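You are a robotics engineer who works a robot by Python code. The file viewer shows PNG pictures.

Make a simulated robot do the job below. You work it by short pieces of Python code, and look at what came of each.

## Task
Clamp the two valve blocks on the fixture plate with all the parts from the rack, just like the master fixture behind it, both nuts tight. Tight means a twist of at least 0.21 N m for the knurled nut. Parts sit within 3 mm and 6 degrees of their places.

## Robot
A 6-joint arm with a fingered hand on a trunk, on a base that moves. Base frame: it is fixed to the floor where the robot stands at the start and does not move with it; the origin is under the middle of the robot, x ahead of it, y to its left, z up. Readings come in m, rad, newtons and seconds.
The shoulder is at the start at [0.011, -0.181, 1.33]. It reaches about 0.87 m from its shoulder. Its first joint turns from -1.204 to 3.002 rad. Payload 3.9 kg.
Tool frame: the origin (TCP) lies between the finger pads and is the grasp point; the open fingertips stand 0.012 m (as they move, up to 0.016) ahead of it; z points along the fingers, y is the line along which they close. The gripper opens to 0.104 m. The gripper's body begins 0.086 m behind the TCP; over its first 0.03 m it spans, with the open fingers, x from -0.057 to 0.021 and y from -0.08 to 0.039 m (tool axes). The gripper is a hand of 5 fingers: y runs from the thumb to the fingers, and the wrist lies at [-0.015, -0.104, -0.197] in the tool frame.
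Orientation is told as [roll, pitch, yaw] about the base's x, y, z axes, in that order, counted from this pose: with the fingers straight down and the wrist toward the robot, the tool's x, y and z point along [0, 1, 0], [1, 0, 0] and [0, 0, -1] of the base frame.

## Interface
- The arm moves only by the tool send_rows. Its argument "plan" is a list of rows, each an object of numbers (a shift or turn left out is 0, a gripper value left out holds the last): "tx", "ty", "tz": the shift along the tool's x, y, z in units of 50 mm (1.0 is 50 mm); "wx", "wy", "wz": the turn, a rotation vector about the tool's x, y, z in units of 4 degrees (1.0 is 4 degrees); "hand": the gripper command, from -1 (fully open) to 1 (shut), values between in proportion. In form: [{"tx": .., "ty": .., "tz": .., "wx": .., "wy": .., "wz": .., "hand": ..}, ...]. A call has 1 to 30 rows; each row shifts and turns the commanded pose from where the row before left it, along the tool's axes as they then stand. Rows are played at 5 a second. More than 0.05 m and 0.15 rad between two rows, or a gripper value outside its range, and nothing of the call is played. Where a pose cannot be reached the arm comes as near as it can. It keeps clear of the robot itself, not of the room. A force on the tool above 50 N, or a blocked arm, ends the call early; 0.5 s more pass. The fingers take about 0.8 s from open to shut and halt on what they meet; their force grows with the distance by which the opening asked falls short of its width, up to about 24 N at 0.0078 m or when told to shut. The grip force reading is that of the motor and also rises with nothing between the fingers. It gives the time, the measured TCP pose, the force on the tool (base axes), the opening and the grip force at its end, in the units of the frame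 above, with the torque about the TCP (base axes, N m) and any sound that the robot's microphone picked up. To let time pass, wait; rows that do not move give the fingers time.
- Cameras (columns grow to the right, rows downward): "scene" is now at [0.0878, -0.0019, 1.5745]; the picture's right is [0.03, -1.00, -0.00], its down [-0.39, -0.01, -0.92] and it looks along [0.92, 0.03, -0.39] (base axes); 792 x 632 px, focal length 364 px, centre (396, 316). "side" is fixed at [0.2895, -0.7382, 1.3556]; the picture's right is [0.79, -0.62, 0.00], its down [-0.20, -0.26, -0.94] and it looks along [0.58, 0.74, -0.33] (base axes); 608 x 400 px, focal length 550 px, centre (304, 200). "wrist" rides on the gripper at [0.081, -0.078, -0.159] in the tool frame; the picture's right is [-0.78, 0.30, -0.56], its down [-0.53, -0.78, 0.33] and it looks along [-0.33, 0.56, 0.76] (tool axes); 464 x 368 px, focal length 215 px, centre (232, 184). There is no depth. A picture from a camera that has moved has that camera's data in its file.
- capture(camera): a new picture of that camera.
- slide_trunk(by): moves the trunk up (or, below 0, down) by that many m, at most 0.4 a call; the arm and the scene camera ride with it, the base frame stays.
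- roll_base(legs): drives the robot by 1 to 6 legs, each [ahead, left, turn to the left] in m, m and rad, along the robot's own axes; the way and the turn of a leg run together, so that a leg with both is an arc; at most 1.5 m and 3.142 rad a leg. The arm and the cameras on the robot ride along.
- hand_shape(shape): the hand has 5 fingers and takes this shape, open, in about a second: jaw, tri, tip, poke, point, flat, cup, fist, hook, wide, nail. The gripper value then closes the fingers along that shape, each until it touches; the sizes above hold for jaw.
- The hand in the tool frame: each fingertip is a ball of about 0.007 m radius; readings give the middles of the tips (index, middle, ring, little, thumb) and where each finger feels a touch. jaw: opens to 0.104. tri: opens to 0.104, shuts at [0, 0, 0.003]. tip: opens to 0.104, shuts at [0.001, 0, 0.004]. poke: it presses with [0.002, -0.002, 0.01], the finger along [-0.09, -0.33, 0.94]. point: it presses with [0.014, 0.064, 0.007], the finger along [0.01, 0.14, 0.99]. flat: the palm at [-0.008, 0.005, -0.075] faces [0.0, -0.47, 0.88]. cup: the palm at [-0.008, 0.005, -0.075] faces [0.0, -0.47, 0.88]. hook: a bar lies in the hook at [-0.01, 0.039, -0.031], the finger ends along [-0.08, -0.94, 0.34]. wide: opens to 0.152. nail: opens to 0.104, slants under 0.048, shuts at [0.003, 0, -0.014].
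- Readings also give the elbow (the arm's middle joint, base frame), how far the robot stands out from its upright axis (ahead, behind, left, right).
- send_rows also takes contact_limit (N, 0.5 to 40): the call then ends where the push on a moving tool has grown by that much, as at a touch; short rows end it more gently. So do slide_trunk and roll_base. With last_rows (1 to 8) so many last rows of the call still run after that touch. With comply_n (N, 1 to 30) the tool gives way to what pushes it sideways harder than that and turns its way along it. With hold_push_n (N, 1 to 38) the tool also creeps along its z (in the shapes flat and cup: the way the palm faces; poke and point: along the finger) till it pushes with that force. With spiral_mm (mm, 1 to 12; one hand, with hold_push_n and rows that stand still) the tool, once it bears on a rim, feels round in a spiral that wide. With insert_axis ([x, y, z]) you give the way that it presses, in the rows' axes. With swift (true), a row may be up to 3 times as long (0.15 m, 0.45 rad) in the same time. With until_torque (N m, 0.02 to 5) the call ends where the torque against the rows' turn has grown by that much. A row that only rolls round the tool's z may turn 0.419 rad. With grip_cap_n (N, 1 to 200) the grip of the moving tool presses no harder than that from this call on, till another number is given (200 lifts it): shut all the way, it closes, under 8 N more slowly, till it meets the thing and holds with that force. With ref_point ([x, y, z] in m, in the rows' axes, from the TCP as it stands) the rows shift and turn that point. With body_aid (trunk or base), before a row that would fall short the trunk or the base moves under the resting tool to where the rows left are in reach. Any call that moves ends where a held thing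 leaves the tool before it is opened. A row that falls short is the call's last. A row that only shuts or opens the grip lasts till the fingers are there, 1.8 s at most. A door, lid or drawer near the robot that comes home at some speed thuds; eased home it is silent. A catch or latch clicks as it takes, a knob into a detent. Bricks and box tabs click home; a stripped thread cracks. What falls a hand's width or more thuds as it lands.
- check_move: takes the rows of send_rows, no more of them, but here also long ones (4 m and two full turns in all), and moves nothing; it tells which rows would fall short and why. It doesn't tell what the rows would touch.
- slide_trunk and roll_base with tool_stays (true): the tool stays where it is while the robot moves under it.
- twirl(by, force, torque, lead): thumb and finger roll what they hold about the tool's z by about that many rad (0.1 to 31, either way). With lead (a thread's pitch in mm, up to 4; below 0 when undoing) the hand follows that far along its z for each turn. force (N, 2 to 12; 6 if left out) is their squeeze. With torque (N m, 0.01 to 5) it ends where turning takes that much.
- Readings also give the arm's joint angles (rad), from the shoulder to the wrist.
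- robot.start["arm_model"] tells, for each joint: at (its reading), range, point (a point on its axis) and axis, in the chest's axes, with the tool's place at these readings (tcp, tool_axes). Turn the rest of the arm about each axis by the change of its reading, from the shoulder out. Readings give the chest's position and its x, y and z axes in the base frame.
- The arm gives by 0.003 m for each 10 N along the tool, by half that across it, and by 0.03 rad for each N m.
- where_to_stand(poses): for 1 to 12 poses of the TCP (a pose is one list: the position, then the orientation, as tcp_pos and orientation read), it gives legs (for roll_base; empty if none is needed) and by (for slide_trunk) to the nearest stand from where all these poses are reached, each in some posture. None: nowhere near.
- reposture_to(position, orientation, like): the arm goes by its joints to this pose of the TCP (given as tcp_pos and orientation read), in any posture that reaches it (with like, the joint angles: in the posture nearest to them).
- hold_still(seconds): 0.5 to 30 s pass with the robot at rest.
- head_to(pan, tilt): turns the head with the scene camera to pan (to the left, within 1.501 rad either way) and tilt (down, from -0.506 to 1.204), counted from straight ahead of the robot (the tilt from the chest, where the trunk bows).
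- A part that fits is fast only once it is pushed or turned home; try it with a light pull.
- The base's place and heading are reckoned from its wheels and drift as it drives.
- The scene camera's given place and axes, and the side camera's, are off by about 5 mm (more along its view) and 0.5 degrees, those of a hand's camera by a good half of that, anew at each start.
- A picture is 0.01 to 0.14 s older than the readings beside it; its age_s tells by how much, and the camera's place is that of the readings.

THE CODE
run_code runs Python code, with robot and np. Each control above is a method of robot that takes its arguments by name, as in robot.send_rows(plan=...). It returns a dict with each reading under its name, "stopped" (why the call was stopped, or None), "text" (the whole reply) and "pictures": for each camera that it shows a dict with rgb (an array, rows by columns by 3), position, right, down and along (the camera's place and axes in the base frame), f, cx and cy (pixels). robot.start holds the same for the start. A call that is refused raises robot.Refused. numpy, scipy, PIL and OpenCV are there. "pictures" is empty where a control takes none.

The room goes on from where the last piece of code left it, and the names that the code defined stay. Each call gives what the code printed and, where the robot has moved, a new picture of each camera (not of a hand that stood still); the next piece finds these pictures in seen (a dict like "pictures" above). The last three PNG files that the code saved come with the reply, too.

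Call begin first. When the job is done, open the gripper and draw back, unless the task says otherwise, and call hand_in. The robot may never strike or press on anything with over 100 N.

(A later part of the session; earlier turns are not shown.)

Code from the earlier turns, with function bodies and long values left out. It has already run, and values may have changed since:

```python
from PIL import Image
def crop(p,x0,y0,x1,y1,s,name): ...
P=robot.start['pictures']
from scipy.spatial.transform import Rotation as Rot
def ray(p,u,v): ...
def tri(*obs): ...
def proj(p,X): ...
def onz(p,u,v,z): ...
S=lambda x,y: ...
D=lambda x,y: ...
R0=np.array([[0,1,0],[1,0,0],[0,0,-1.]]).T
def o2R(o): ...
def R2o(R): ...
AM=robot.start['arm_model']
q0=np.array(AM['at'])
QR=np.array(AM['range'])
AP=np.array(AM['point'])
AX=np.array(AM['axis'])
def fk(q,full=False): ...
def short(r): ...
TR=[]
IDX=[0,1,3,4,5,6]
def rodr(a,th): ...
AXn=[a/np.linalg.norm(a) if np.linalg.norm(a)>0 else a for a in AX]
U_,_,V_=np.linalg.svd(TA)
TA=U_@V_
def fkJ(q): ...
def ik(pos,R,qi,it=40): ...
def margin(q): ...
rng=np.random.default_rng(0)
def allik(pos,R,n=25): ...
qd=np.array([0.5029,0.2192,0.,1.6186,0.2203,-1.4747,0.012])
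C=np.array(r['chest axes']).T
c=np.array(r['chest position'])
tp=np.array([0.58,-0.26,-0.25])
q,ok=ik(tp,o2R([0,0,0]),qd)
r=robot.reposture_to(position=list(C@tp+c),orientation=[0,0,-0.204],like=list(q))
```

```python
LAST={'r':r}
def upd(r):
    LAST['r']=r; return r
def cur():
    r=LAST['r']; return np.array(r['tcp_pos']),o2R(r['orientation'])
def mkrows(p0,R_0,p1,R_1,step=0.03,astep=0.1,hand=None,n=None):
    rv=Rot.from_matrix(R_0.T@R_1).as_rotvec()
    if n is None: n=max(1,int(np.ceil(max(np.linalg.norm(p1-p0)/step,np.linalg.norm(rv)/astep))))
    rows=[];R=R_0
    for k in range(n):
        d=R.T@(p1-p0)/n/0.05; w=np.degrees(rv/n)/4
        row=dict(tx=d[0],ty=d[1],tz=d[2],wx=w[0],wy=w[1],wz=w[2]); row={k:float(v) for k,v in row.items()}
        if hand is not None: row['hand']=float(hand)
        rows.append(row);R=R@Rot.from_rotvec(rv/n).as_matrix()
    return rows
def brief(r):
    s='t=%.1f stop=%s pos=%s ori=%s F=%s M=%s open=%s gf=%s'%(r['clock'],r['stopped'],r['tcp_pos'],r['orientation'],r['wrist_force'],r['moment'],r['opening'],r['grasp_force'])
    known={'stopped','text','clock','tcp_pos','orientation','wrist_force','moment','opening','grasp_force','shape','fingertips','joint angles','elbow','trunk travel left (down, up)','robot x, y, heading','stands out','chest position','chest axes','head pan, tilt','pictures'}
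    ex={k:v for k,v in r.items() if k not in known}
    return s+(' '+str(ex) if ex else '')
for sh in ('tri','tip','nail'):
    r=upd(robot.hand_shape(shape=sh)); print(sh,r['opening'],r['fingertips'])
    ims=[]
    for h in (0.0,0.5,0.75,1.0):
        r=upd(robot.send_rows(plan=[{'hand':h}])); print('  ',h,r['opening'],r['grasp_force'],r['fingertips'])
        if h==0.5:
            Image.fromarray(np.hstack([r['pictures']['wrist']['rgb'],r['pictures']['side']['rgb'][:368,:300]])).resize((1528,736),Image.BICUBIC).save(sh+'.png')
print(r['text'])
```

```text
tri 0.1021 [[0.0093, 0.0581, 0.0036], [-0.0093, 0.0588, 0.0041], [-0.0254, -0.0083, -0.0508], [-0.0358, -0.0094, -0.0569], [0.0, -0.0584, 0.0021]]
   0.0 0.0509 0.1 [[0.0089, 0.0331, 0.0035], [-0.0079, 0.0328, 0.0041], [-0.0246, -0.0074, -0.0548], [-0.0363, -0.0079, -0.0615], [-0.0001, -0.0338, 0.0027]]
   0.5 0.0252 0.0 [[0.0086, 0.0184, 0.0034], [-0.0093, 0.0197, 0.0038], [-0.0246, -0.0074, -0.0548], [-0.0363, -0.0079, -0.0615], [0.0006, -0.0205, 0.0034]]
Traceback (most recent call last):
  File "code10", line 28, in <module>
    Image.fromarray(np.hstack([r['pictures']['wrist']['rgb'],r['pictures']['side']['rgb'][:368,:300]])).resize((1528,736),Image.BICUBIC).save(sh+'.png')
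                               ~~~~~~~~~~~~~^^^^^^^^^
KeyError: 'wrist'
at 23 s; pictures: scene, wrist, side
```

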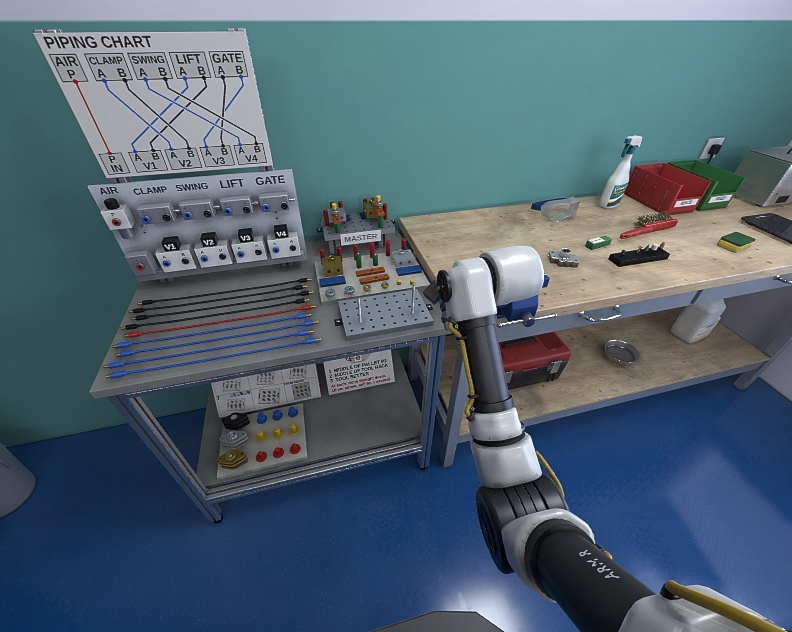

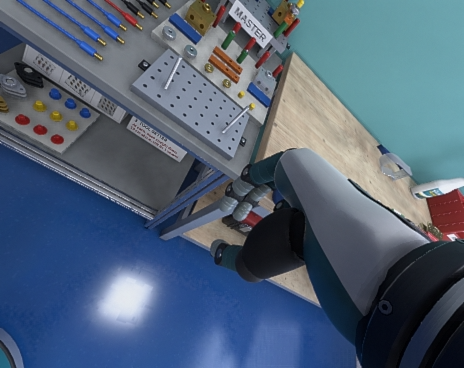

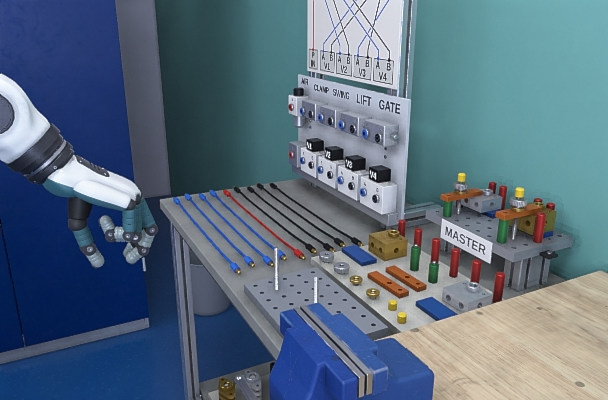

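```python
print(r['pictures'].keys())
def cap(c):
    x=robot.capture(camera=c); return x['pictures'][c]
x=robot.capture(camera='wrist'); print(x.keys(), x['text'])
for sh in ('tri','tip','nail'):
    r=upd(robot.hand_shape(shape=sh)); print(sh,r['opening'],r['fingertips'])
    for h in (0.0,0.5,0.75,1.0):
        r=upd(robot.send_rows(plan=[{'hand':h}])); print('  ',h,r['opening'],r['grasp_force'],r['fingertips'])
        if h==0.75:
            Image.fromarray(np.hstack([cap('wrist')['rgb'][120:320,150:350],cap('side')['rgb'][120:320,20:220]])).resize((1600,800),Image.BICUBIC).save(sh+'.png')
print(r['text'])
```

```text
dict_keys([])
dict_keys(['stopped', 'text', 'taken', 'pictures']) taken
tri 0.0976 [[0.0092, 0.0577, 0.0029], [-0.0082, 0.0593, 0.0042], [-0.0246, -0.0074, -0.0548], [-0.0363, -0.0079, -0.0615], [-0.0002, -0.059, 0.0019]]
   0.0 0.0522 0.0 [[0.0088, 0.0329, 0.0036], [-0.0095, 0.0332, 0.0041], [-0.0246, -0.0074, -0.0548], [-0.0363, -0.0079, -0.0615], [0.0004, -0.0335, 0.0029]]
   0.5 0.0257 0.0 [[0.0085, 0.0189, 0.0039], [-0.0091, 0.0191, 0.0043], [-0.0251, -0.0068, -0.0557], [-0.0363, -0.0079, -0.0615], [-0.0008, -0.0189, 0.002]]
   0.75 0.0141 0.1 [[0.0076, 0.0128, 0.0037], [-0.0087, 0.0127, 0.0034], [-0.0251, -0.0075, -0.0554], [-0.0366, -0.0083, -0.0629], [0.0004, -0.0135, 0.0018]]
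   1.0 0.0 24.2 [[0.0098, 0.0021, 0.0044], [-0.0084, 0.0021, 0.0029], [-0.0244, -0.0078, -0.0575], [-0.0365, -0.0085, -0.0644], [-0.0003, -0.0022, 0.0016]]
tip 0.096 [[0.0009, 0.0527, 0.0044], [-0.0092, -0.0048, -0.0445], [-0.0249, -0.0071, -0.0557], [-0.0363, -0.0083, -0.0618], [-0.0003, -0.051, 0.0037]]
   0.0 0.0465 0.0 [[-0.0001, 0.029, 0.0039], [-0.009, -0.0041, -0.0474], [-0.0249, -0.0071, -0.0557], [-0.0363, -0.0083, -0.0618], [0.0006, -0.0302, 0.0028]]
   0.5 0.0252 0.1 [[-0.0006, 0.0167, 0.0031], [-0.009, -0.0041, -0.0474], [-0.0247, -0.0069, -0.0547], [-0.0372, -0.0088, -0.0619], [0.0002, -0.0181, 0.0016]]
   0.75 0.0144 0.1 [[0.0022, 0.0068, 0.0025], [-0.0094, -0.0037, -0.0481], [-0.0243, -0.0066, -0.0575], [-0.0356, -0.0077, -0.0631], [0.0009, -0.0083, 0.0005]]
   1.0 0.0 24.4 [[0.0022, 0.0033, 0.0035], [-0.0095, -0.0039, -0.0509], [-0.0254, -0.0071, -0.0583], [-0.0362, -0.0077, -0.0647], [-0.0024, -0.0037, 0.0019]]
nail 0.0959 [[0.0003, 0.0533, 0.0037], [-0.0089, -0.0045, -0.0467], [-0.0234, -0.0081, -0.0567], [-0.0361, -0.008, -0.0639], [0.0002, -0.0554, 0.0032]]
   0.0 0.0532 0.2 [[0.0012, 0.0299, -0.0108], [-0.0097, -0.0038, -0.0479], [-0.0248, -0.0066, -0.056], [-0.0357, -0.0076, -0.0624], [0.0001, -0.0304, -0.0101]]
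   0.5 0.0254 0.0 [[0.0016, 0.0203, -0.0136], [-0.0092, -0.0039, -0.0473], [-0.0248, -0.0066, -0.056], [-0.0362, -0.0083, -0.0615], [0.002, -0.021, -0.0158]]
   0.75 0.0125 0.0 [[0.002, 0.013, -0.0139], [-0.0092, -0.0039, -0.0473], [-0.025, -0.0065, -0.0552], [-0.037, -0.0082, -0.0616], [0.0027, -0.0136, -0.0154]]
   1.0 0.0 23.7 [[0.0044, 0.0038, -0.0125], [-0.0089, -0.0041, -0.0485], [-0.0251, -0.0067, -0.0568], [-0.0361, -0.0076, -0.0624], [0.0012, -0.0074, -0.0159]]
clock: 42.4
tcp_pos: [0.4854, -0.0903, 1.0561]
orientation: [-0.001, -0.004, -0.208]
wrist_force: [0.0, 0.1, -0.8]
mean force: [0.08, -0.05, -0.11]
moment: [0.0, -0.01, 0.0]
opening: 0.0
grasp_force: 23.7
shape: nail
fingertips: [[0.0044, 0.0038, -0.0125], [-0.0089, -0.0041, -0.0485], [-0.0251, -0.0067, -0.0568], [-0.0361, -0.0076, -0.0624], [0.0012, -0.0074, -0.0159]]
joint angles: [0.578, 0.113, 0.0, 1.819, 0.108, -1.74, 0.028]
elbow: [0.167, 0.0219, 1.055]
joints allow a turn about the tool's z of: [1.571, -1.222]
trunk travel left (down, up): [-0.413, 0.044]
robot x, y, heading: [-0.0043, 0.2819, -0.206]
stands out: [0.6, 0.304, 0.284, 0.326]
chest position: [-0.0279, 0.281, 1.3127]
chest axes: [[0.9792, -0.2029, -0.0069], [0.203, 0.9792, 0.0023], [0.0062, -0.0036, 1.0]]
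head pan, tilt: [-0.251, 0.702]
at 42 s; pictures: scene, wrist, side, tri.png, tip.png, nail.png
```

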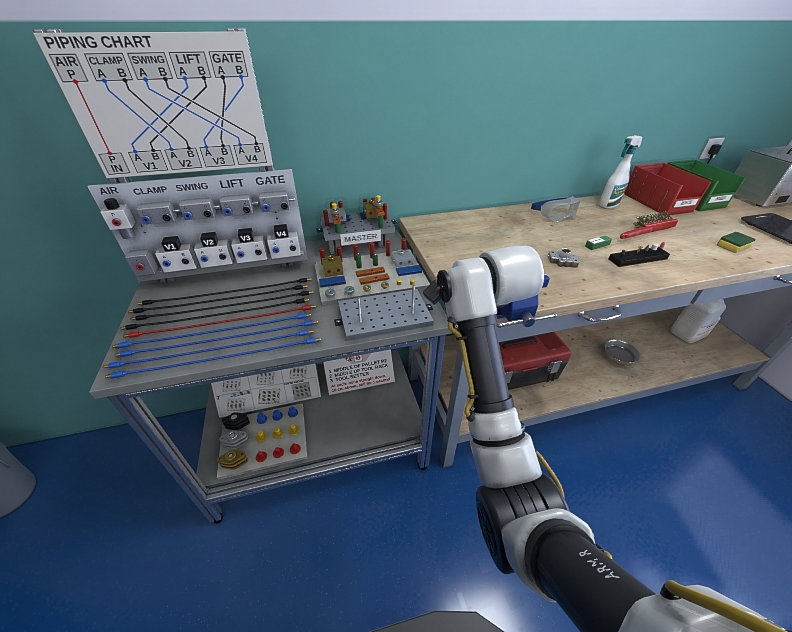

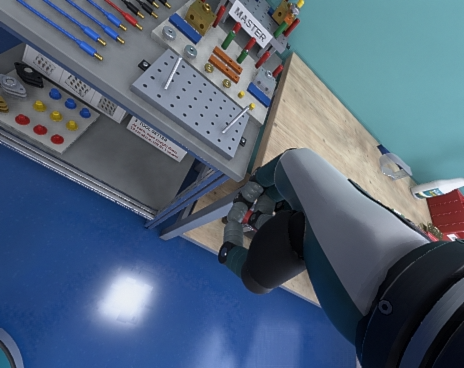

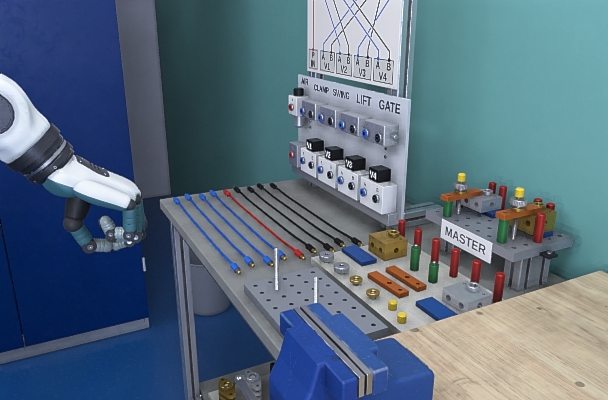

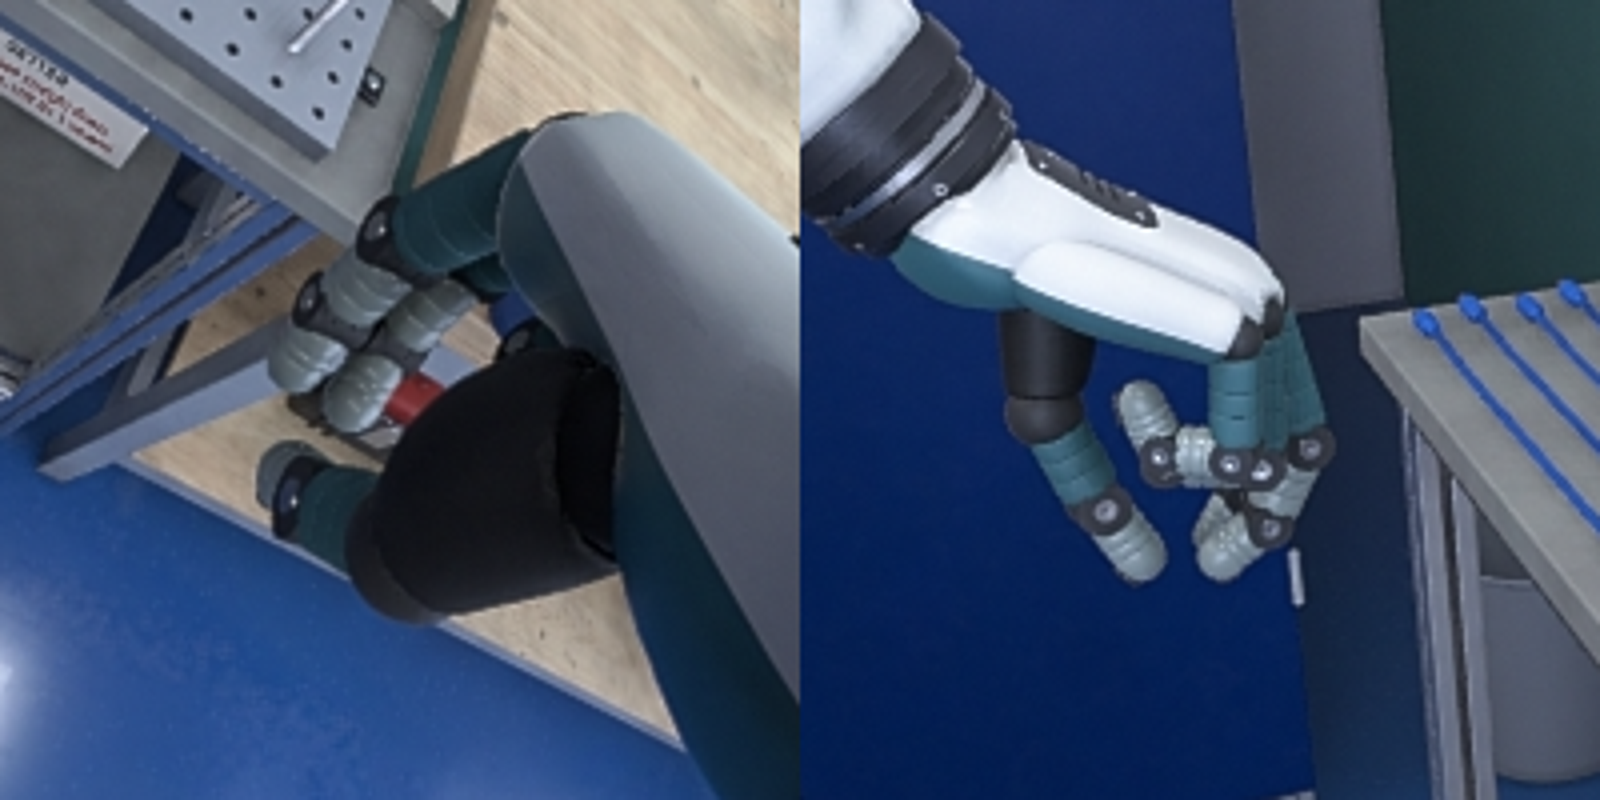

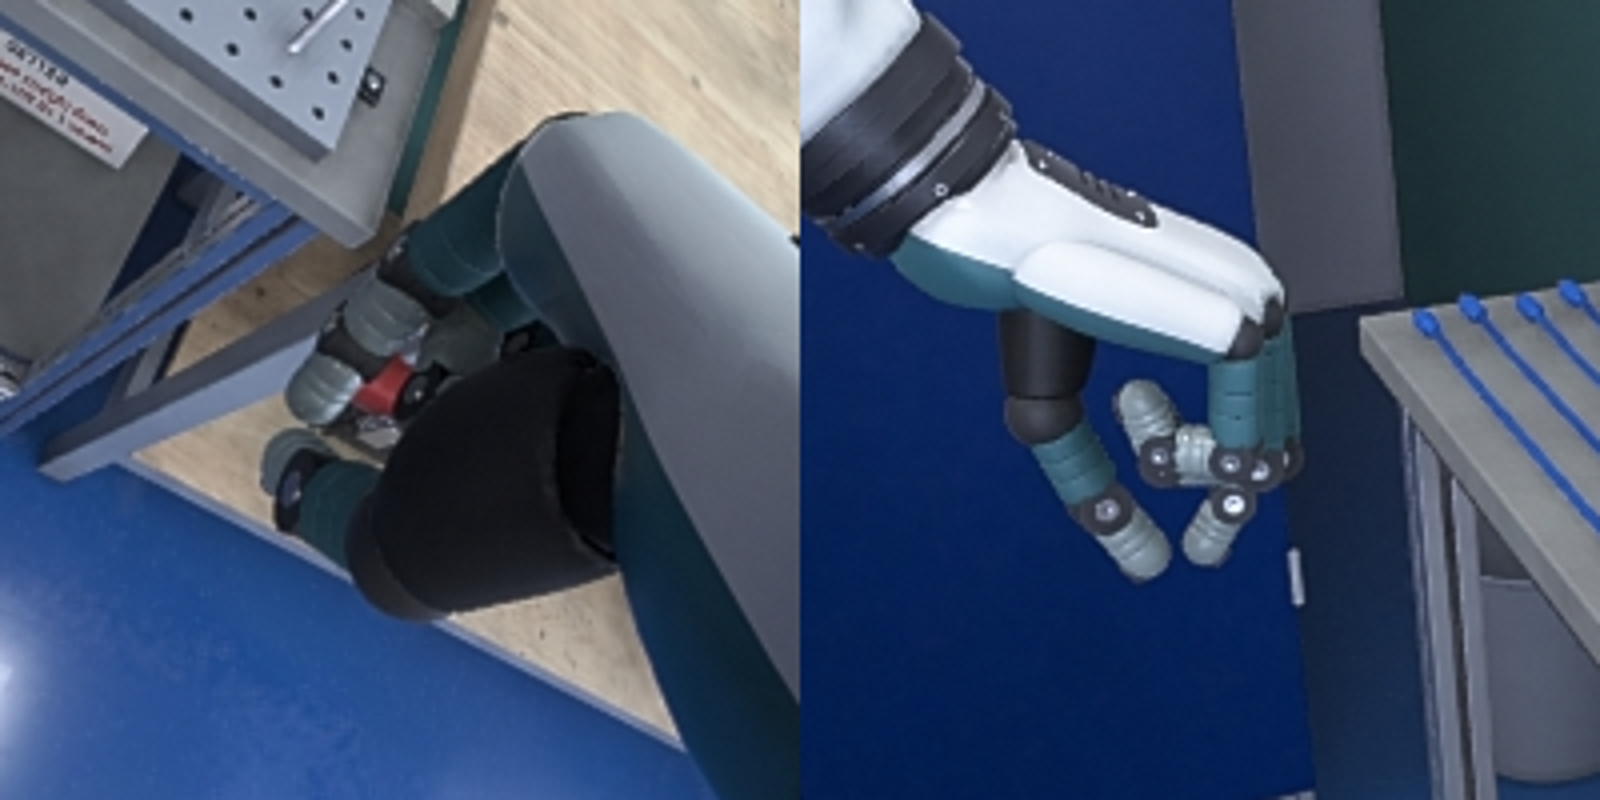

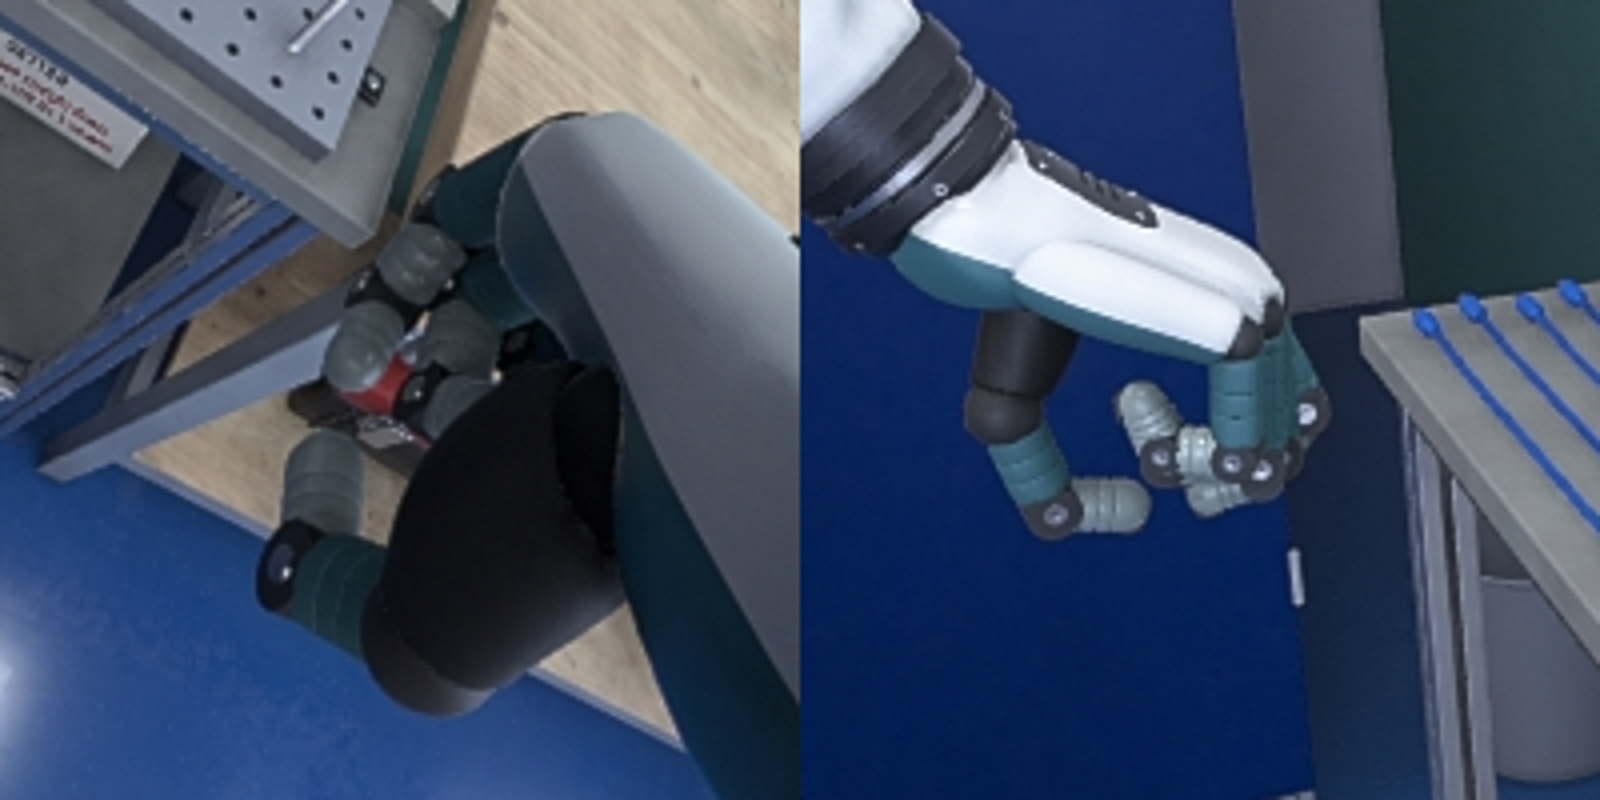

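```python
TH=-0.204
RT=Rot.from_euler('z',TH).as_matrix()
toT=lambda X:RT.T@np.array(X)
frT=lambda X:RT@np.array(X)
for n,a,b in [('panel TR',(393,300),(411,99)),('panel BR',(390,380),(397,224)),('V4 top',(372,350),(380,168)),('V4 body bottom right',(382,374),(383,213)),('gate',(382,322),(387,126))]:
    X,e=tri((P['scene'],*a),(P['side'],*b));print(n,toT(X),e)
r=upd(robot.hand_shape(shape='tri'))
for by in (-0.1,-0.05,-0.05):
    r=upd(robot.slide_trunk(by=by,tool_stays=True)); TR.append(r); print(short(r))
    if r['stopped']: break
```

```text
panel TR [1.1446 0.275  1.1702] [np.float64(0.005393251881018868), np.float64(0.0053932518810186954)]
panel BR [1.1315 0.284  0.8832] [np.float64(0.009982573347972663), np.float64(0.009982573347972706)]
V4 top [1.1168 0.3407 1.0022] [np.float64(0.01040472203472048), np.float64(0.010404722034720737)]
V4 body bottom right [1.1111 0.3075 0.9103] [np.float64(0.004586664888240884), np.float64(0.0045866648882409294)]
gate [1.1047 0.3013 1.1102] [np.float64(0.007157942493669119), np.float64(0.007157942493669039)]
{'stopped': None, 'clock': 45.3, 'tcp_pos': [0.4848, -0.0908, 1.0572], 'orientation': [-0.001, -0.004, -0.208], 'joint angles': [0.801, 0.124, 0.0, 1.881, 0.129, -1.983, 0.038], 'elbow': [0.2157, 0.0063, 1.0065], 'chest position': [-0.0158, 0.2794, 1.2234], 'chest axes': [[0.9781, -0.2026, -0.0471], [0.203, 0.9792, 0.0023], [0.0456, -0.0118, 0.9989]], 'stands out': [0.627, 0.304, 0.284, 0.327], 'trunk travel left (down, up)': [-0.325, 0.132], 'robot x, y, heading': [-0.0043, 0.2819, -0.206]}
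{'stopped': None, 'clock': 46.4, 'tcp_pos': [0.4851, -0.0922, 1.0567], 'orientation': [-0.001, -0.004, -0.208], 'joint angles': [0.831, 0.124, 0.0, 1.883, 0.129, -2.009, 0.04], 'elbow': [0.2246, 0.0061, 0.9982], 'chest position': [-0.016, 0.28, 1.2138], 'chest axes': [[0.9778, -0.2025, -0.0541], [0.203, 0.9792, 0.0023], [0.0525, -0.0132, 0.9985]], 'stands out': [0.627, 0.304, 0.284, 0.327], 'trunk travel left (down, up)': [-0.316, 0.141], 'robot x, y, heading': [-0.0043, 0.2819, -0.206]}
{'stopped': None, 'clock': 47.2, 'tcp_pos': [0.487, -0.0913, 1.0555], 'orientation': [-0.001, -0.004, -0.208], 'joint angles': [0.84, 0.124, 0.0, 1.883, 0.131, -2.014, 0.04], 'elbow': [0.2252, 0.004, 0.9992], 'chest position': [-0.0148, 0.2808, 1.2114], 'chest axes': [[0.9776, -0.2025, -0.0566], [0.203, 0.9792, 0.0023], [0.0549, -0.0137, 0.9984]], 'stands out': [0.628, 0.304, 0.284, 0.327], 'trunk travel left (down, up)': [-0.314, 0.143], 'robot x, y, heading': [-0.0043, 0.2819, -0.206]}
at 47 s; pictures: scene, wrist, side
```

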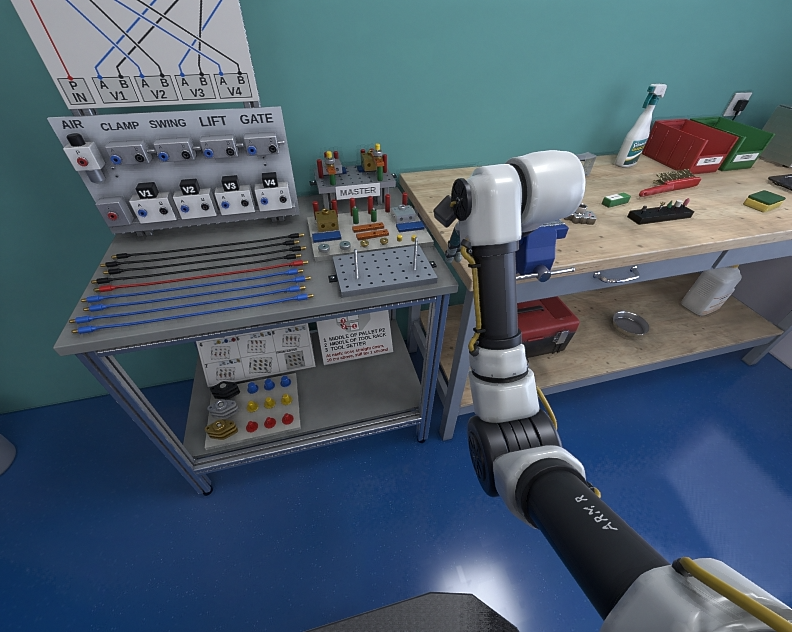

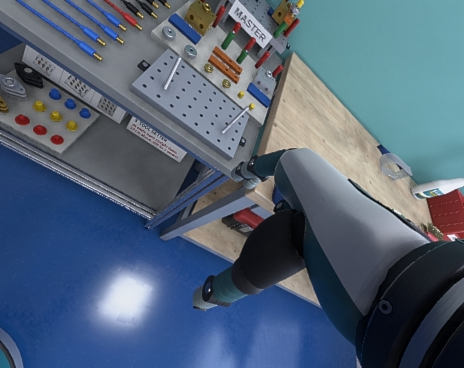

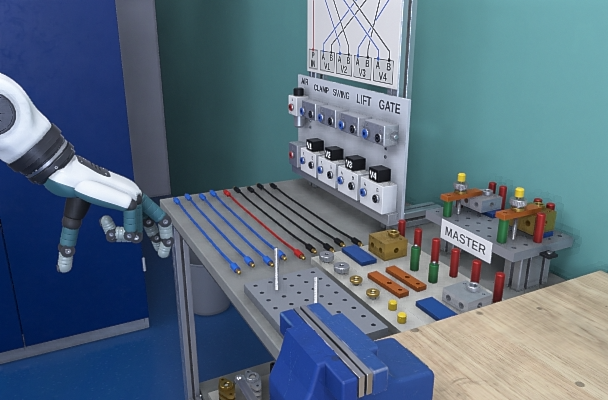

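```python
r=upd(robot.slide_trunk(by=0.08)); print(short(r))
r=upd(robot.roll_base(legs=[[0.0,0.09,0.0],[0.34,0,0]])); print(short(r))
print(toT([*r['robot x, y, heading'][:2],0]))
r=upd(robot.head_to(pan=0.0,tilt=1.2))
```

```text
{'stopped': None, 'clock': 50.8, 'tcp_pos': [0.4871, -0.0918, 1.1336], 'orientation': [-0.001, -0.002, -0.208], 'joint angles': [0.812, 0.117, 0.0, 1.829, 0.12, -1.979, 0.03], 'elbow': [0.2223, 0.0088, 1.0825], 'chest position': [-0.026, 0.2813, 1.2905], 'chest axes': [[0.9791, -0.2029, -0.0137], [0.203, 0.9792, 0.0024], [0.013, -0.0051, 0.9999]], 'stands out': [0.629, 0.304, 0.284, 0.327], 'trunk travel left (down, up)': [-0.394, 0.063], 'robot x, y, heading': [-0.0043, 0.2819, -0.206]}
{'stopped': None, 'clock': 54.6, 'tcp_pos': [0.8385, -0.077, 1.1369], 'orientation': [0.001, -0.007, -0.21], 'joint angles': [0.812, 0.119, 0.0, 1.838, 0.126, -1.984, 0.031], 'elbow': [0.5743, 0.0256, 1.0797], 'chest position': [0.329, 0.2997, 1.2897], 'chest axes': [[0.9781, -0.2077, -0.0125], [0.2078, 0.9782, 0.0023], [0.0118, -0.0049, 0.9999]], 'stands out': [0.626, 0.325, 0.297, 0.327], 'trunk travel left (down, up)': [-0.393, 0.065], 'robot x, y, heading': [0.3565, 0.2953, -0.208]}
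[0.2893 0.3614 0.    ]
at 56 s; pictures: scene, wrist, side
```

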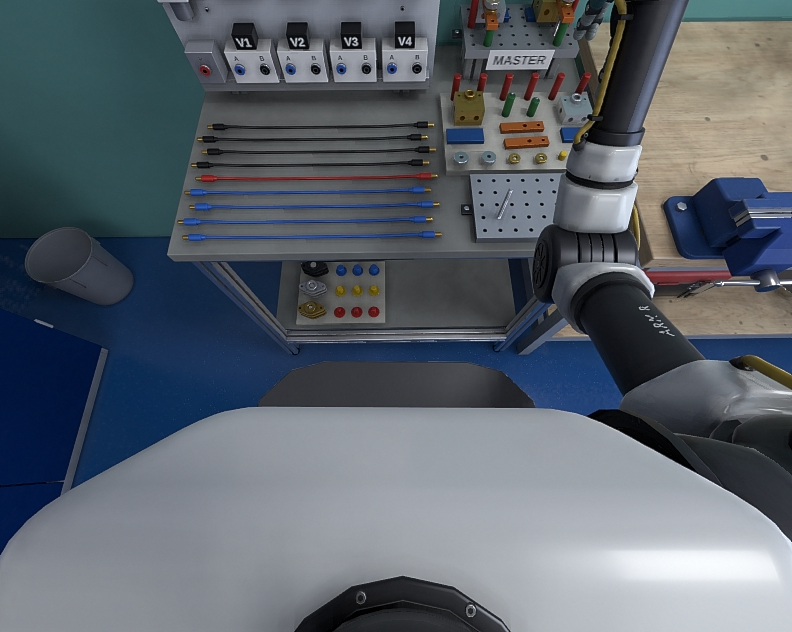

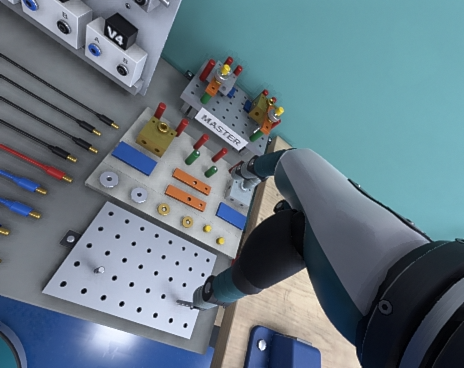

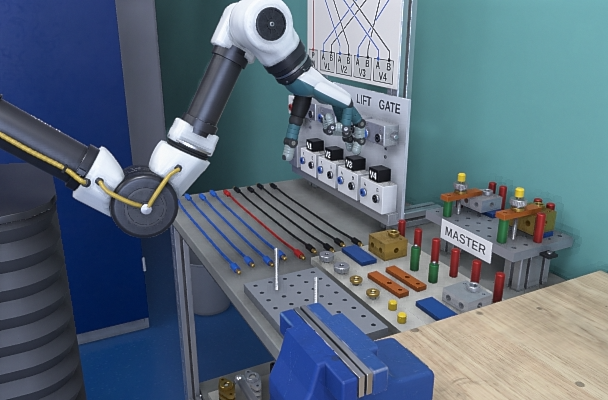

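```python
p=seen['scene']
for n,u,v,z in [('legL',294,352,0),('legR',497,349,0),('edge',320,257,0.85),('shelf bar',400,340,0.1),('shelf bar',400,340,0.15),('base',400,362,0.2),('base',400,362,0.3),('base',400,362,0.4),('base',400,362,0.8)]:
    print(n,toT(onz(p,u,v,z)))
crop(p,240,240,560,420,4,'a.png')
r=upd(robot.roll_base(legs=[[0.075,0,0]])); print(short(r))
print(toT([*r['robot x, y, heading'][:2],0]))
```

```text
legL [0.7363 0.7841 0.    ]
legR [ 0.7437 -0.0605  0.    ]
edge [0.6976 0.5054 0.85  ]
shelf bar [0.7552 0.3441 0.1   ]
shelf bar [0.7402 0.3446 0.15  ]
base [0.6436 0.346  0.2   ]
base [0.6199 0.347  0.3   ]
base [0.5962 0.348  0.4   ]
base [0.5013 0.3521 0.8   ]
{'stopped': None, 'clock': 59.9, 'tcp_pos': [0.9141, -0.091, 1.1362], 'orientation': [0.001, -0.006, -0.209], 'joint angles': [0.812, 0.119, 0.0, 1.838, 0.126, -1.983, 0.031], 'elbow': [0.6486, 0.0089, 1.0825], 'chest position': [0.4038, 0.2841, 1.2889], 'chest axes': [[0.9783, -0.2068, -0.0135], [0.2068, 0.9784, 0.0023], [0.0128, -0.0051, 0.9999]], 'stands out': [0.627, 0.319, 0.297, 0.327], 'trunk travel left (down, up)': [-0.393, 0.065], 'robot x, y, heading': [0.4272, 0.2836, -0.208]}
[0.3609 0.3643 0.    ]
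at 60 s; pictures: scene, wrist, side, a.png
```

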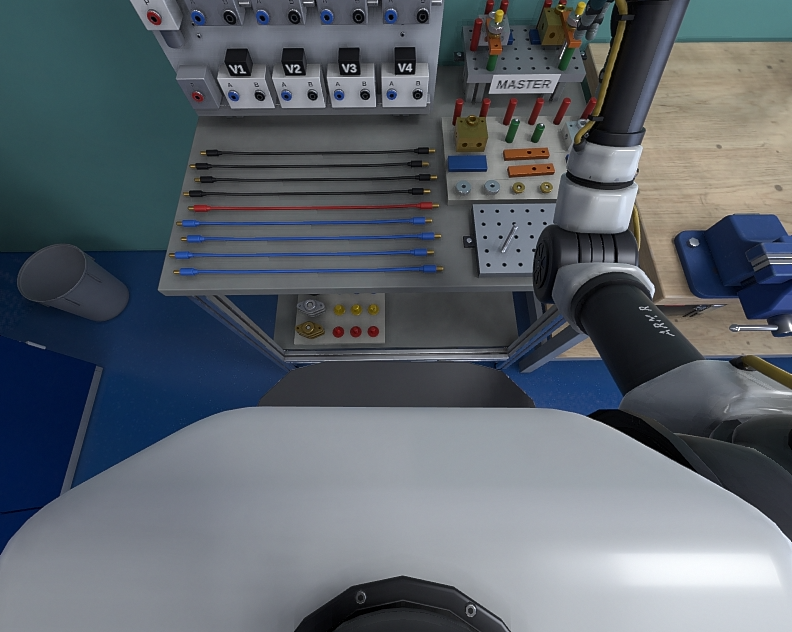

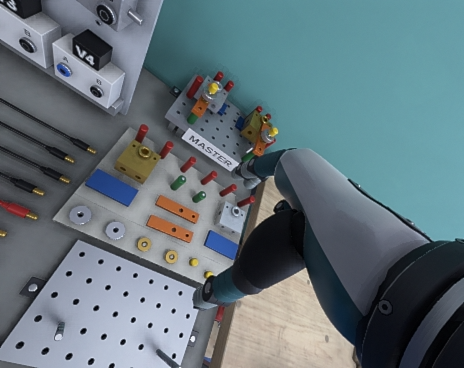

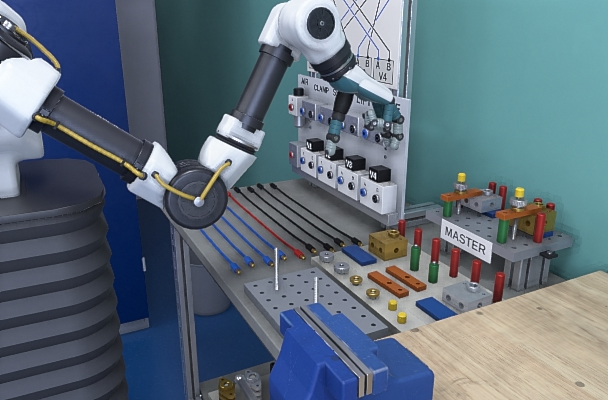

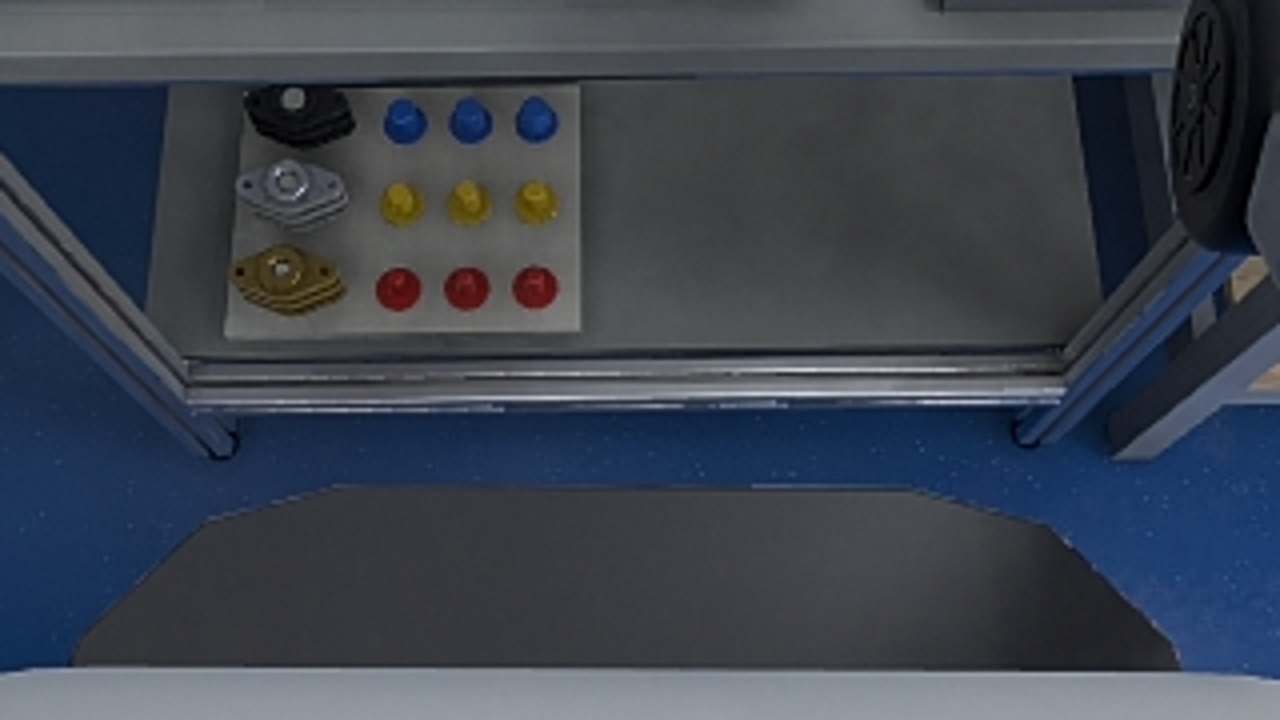

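```python
pw=P['wrist']
for u,v in [(57,335),(50,310),(25,288),(0,281),(55,360)]:
    print([np.round(onz(pw,u,v,z)[:2],3) for z in (0.0,0.15,0.3)])
def chest_at(ur,vr,z):
    pitch=np.interp(z,[1.2,1.2273,1.29,1.329],[0.0627,0.0427,0.013,0.003]); dx=np.interp(z,[1.2,1.2273,1.29,1.329],[-0.0125,-0.0182,-0.026,-0.029])
    return np.array([ur+dx,vr,z]),Rot.from_euler('y',pitch).as_matrix()
pts=[(1.105,0.228,0.9),(1.105,0.228,0.97),(1.105,0.09,0.9),(1.105,-0.05,0.9),(1.105,-0.05,0.97),(0.75,0.16,0.89),(0.75,0.01,0.89),(0.78,0.16,1.0),(0.78,0.01,1.0),(0.87,0.19,0.9),(0.92,0.22,0.88),(0.98,0.22,0.87)]
for ur in (0.36,0.39,0.42):
  for vr in (0.30,0.36):
    for z in (1.21,1.25,1.29):
        c,C=chest_at(ur,vr,z);s=''
        for X in pts:
            best=[]
            for yaw in (0,):
                q,ok=ik(C.T@(np.array(X)-c),C.T@o2R([0,0,yaw]),qd); best.append(margin(q) if ok else -1)
            s+=' %5.2f'%max(best)
        print(ur,vr,z,s)
```

```text
[array([ 0.154, -0.233]), array([ 0.178, -0.225]), array([ 0.201, -0.217])]
[array([ 0.228, -0.151]), array([ 0.244, -0.152]), array([ 0.259, -0.153])]
[array([ 0.273, -0.015]), array([ 0.284, -0.031]), array([ 0.295, -0.046])]
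[array([0.269, 0.078]), array([0.28 , 0.052]), array([0.291, 0.026])]
[array([ 0.075, -0.282]), array([ 0.107, -0.268]), array([ 0.14 , -0.255])]
0.36 0.3 1.21   0.16  0.15  0.38 -1.00 -1.00 -1.00  0.11 -1.00  0.08 -1.00 -1.00  0.05
0.36 0.3 1.25  -1.00  0.16 -1.00 -1.00 -1.00 -1.00  0.21 -1.00  0.14 -1.00 -1.00  0.07
0.36 0.3 1.29  -1.00 -1.00 -1.00 -1.00 -1.00 -1.00  0.32 -1.00  0.21  0.02  0.02  0.10
0.36 0.36 1.21   0.25  0.24  0.43 -1.00 -1.00  0.14 -1.00 -1.00 -1.00  0.18  0.13  0.19
0.36 0.36 1.25  -1.00  0.25 -1.00 -1.00 -1.00  0.22  0.27  0.01 -1.00  0.19  0.15  0.20
0.36 0.36 1.29  -1.00 -1.00 -1.00 -1.00 -1.00  0.26  0.38  0.16  0.26  0.21  0.17  0.22
0.39 0.3 1.21   0.13  0.12  0.37  0.62  0.63 -1.00  0.02 -1.00 -1.00 -1.00 -1.00  0.01
0.39 0.3 1.25   0.14  0.13  0.38  0.34  0.62 -1.00  0.12 -1.00  0.03 -1.00 -1.00  0.04
0.39 0.3 1.29   0.16  0.14  0.38 -1.00  0.40 -1.00  0.23 -1.00  0.10 -1.00 -1.00  0.06
0.39 0.36 1.21   0.23  0.23  0.48 -1.00  0.44  0.04 -1.00 -1.00 -1.00  0.14  0.10  0.16
0.39 0.36 1.25   0.24  0.23  0.48 -1.00 -1.00  0.13 -1.00 -1.00 -1.00  0.17  0.12  0.18
0.39 0.36 1.29   0.25  0.24  0.38 -1.00 -1.00  0.23  0.30  0.13 -1.00  0.19  0.14  0.20
0.42 0.3 1.21   0.10  0.09  0.37  0.65  0.59 -1.00 -1.00 -1.00 -1.00 -1.00 -1.00 -1.00
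0.42 0.3 1.25   0.12  0.10  0.37  0.63  0.64 -1.00  0.05 -1.00 -1.00 -1.00 -1.00 -1.00
0.42 0.3 1.29   0.13  0.11  0.37  0.62  0.63 -1.00  0.16 -1.00  0.00 -1.00 -1.00  0.03
0.42 0.36 1.21   0.21  0.21  0.49  0.74  0.66 -1.00 -1.00 -1.00 -1.00  0.11  0.05  0.13
0.42 0.36 1.25   0.22  0.21  0.49  0.56  0.74  0.05 -1.00 -1.00 -1.00  0.13  0.08  0.15
0.42 0.36 1.29   0.23  0.22  0.48 -1.00  0.59  0.15  0.27  0.04 -1.00  0.16  0.11  0.17
at 60 s; pictures: none, as the robot has not moved
```

```python
r=upd(robot.roll_base(legs=[[0.04,0,0]])); print(short(r))
print(toT([*r['robot x, y, heading'][:2],0]))
r=upd(robot.head_to(pan=-0.45,tilt=0.85))
def oT(yaw=0,pitch=0,roll=0):
    return RT@Rot.from_euler('xyz',[roll,pitch,yaw]).as_matrix()@R0
def curT():
    p,R=cur(); return toT(p),Rot.from_matrix(RT.T@R@R0.T).as_euler('xyz')
print(curT())
def qof(posT,R,r=None):
    r=r or LAST['r'];C=np.array(r['chest axes']).T;c=np.array(r['chest position'])
    return ik(C.T@(frT(posT)-c),C.T@R,r['joint angles'])
def pathok(posT,R,n=8):
    r=LAST['r'];C=np.array(r['chest axes']).T;c=np.array(r['chest position']);p0,R_0=cur();q=np.array(r['joint angles']);m=9;el=9
    rv=Rot.from_matrix(R_0.T@R).as_rotvec()
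    for s in np.linspace(0,1,n+1)[1:]:
        q,ok=ik(C.T@(p0+(frT(posT)-p0)*s-c),C.T@R_0@Rot.from_rotvec(rv*s).as_matrix(),q)
        if not ok: return -1,q,None
        m=min(m,margin(q))
    return m,q,toT(C@fkJ(q)[3][2]+c)
def go(posT,R=None,step=0.025,astep=0.08,hand=None,chk=True,verbose=True,**kw):
    p0,R_0=cur()
    if R is None: R=R_0
    rows=mkrows(p0,R_0,frT(posT),R,step,astep,hand)
    if chk:
        m,q,el=pathok(posT,R)
        if m<0: raise Exception('unreachable by model %s %s'%(posT,q))
    for i in range(0,len(rows),30):
        r=upd(robot.send_rows(plan=rows[i:i+30],**kw))
        if r['stopped']: break
    if verbose:
        p,o=curT(); print('go',np.array(posT),'->',p,o,'err',(p-posT)*1000,'F',r['wrist_force'],'stop',r['stopped'],'open',r['opening'])
    return r
```

```text
{'stopped': None, 'clock': 63.6, 'tcp_pos': [0.954, -0.0992, 1.136], 'orientation': [0.001, -0.006, -0.208], 'joint angles': [0.812, 0.119, 0.0, 1.838, 0.126, -1.983, 0.031], 'elbow': [0.6894, 0.0001, 1.0837], 'chest position': [0.4429, 0.2754, 1.2909], 'chest axes': [[0.9783, -0.2065, -0.0139], [0.2065, 0.9784, 0.0023], [0.0131, -0.0051, 0.9999]], 'stands out': [0.628, 0.31, 0.297, 0.327], 'trunk travel left (down, up)': [-0.393, 0.065], 'robot x, y, heading': [0.4687, 0.2732, -0.204]}
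[0.4036 0.3625 0.    ]
(array([0.9543, 0.096 , 1.1357]), array([ 0.001, -0.006, -0.005]))
at 65 s; pictures: scene, wrist, side
```

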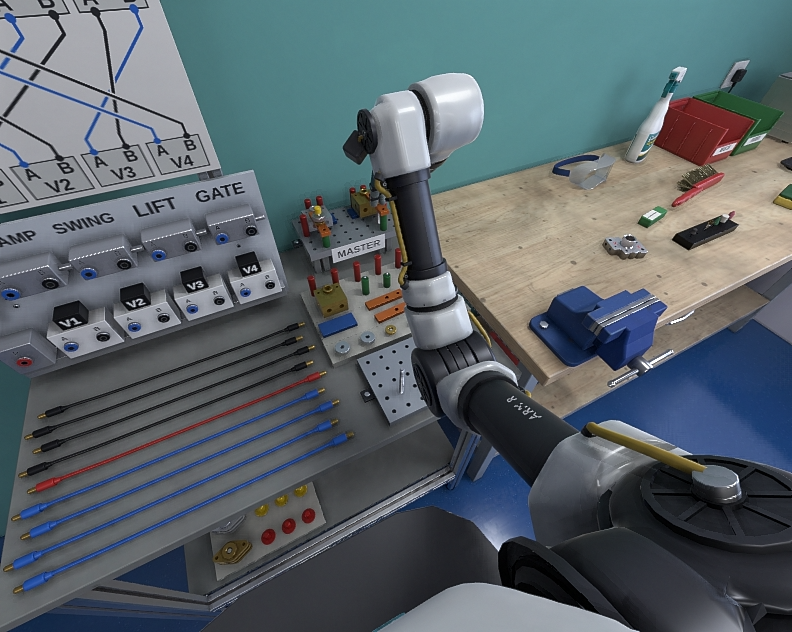

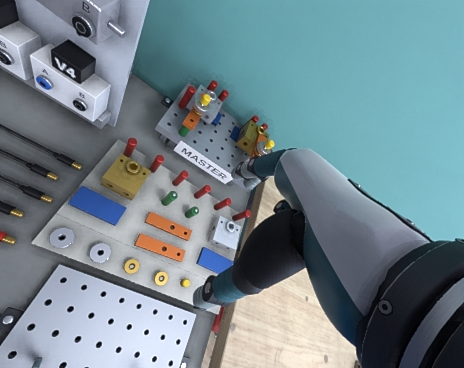

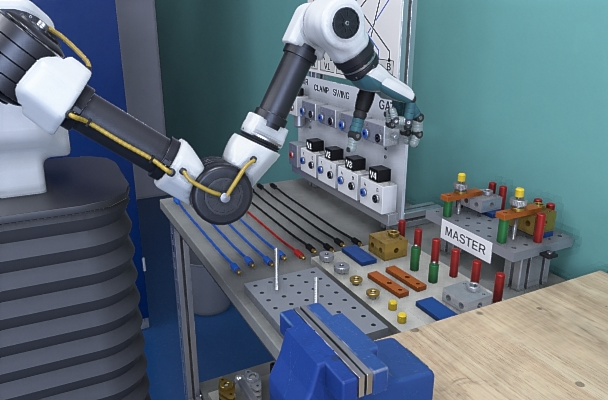

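```python
V=[]
def snap(tag=''):
    p=cap('wrist'); r=LAST['r']
    p=dict(p); p['tag']=tag; p['tcp']=np.array(r['tcp_pos']); p['R']=o2R(r['orientation']); p['q']=np.array(r['joint angles']); p['tips']=np.array(r['fingertips']); p['chest']=np.array(r['chest position']);p['cax']=np.array(r['chest axes'])
    V.append(p); return p
def big(p,name,s=3,box=None):
    box=box or (0,0,p['rgb'].shape[1],p['rgb'].shape[0]); crop(p,*box,s,name)
r=upd(robot.hand_shape(shape='tip'))
r=upd(robot.send_rows(plan=[{'hand':0.7}]))
snap('first')
for X,R in [((1.10,0.0,1.10),oT()),((1.15,0.0,1.10),oT(0,-0.2)),((1.17,-0.03,1.09),oT(0,-0.2)),((1.2,0.0,1.1),oT(0,-0.4)),((1.17,0.07,1.10),oT(0,-0.2))]:
    print(X,pathok(X,R))
go((1.10,0.0,1.10),oT())
p=snap('m0');big(p,'a.png',3)
```

```text
(1.1, 0.0, 1.1) (np.float64(0.09869021630424912), array([ 1.1915,  0.2426,  0.    ,  0.8414,  0.2149, -1.391 , -0.1668]), array([0.724 , 0.1009, 1.1963]))
(1.15, 0.0, 1.1) (np.float64(0.1326882213403333), array([ 1.2244,  0.232 ,  0.    ,  0.7011,  0.2487, -1.0886, -0.2036]), array([0.7277, 0.1043, 1.2062]))
(1.17, -0.03, 1.09) (-1, array([ 1.5573,  0.2537,  0.    ,  0.0349,  0.2885, -0.7412, -0.387 ]), None)
(1.2, 0.0, 1.1) (-1, array([ 1.41  ,  0.2165,  0.    ,  0.25  ,  0.3511, -0.635 , -0.363 ]), None)
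(1.17, 0.07, 1.1) (np.float64(0.13431119133443303), array([ 1.2504,  0.1064,  0.    ,  0.6464,  0.1179, -1.0426, -0.1025]), array([0.7366, 0.1452, 1.212 ]))
go [1.1 0.  1.1] -> [1.1001 0.0006 1.0988] [-0.    -0.003 -0.004] err [ 0.0944  0.5779 -1.2   ] F [-0.7, 0.2, 1.1] stop None open 0.0156
at 72 s; pictures: scene, wrist, side, a.png
```

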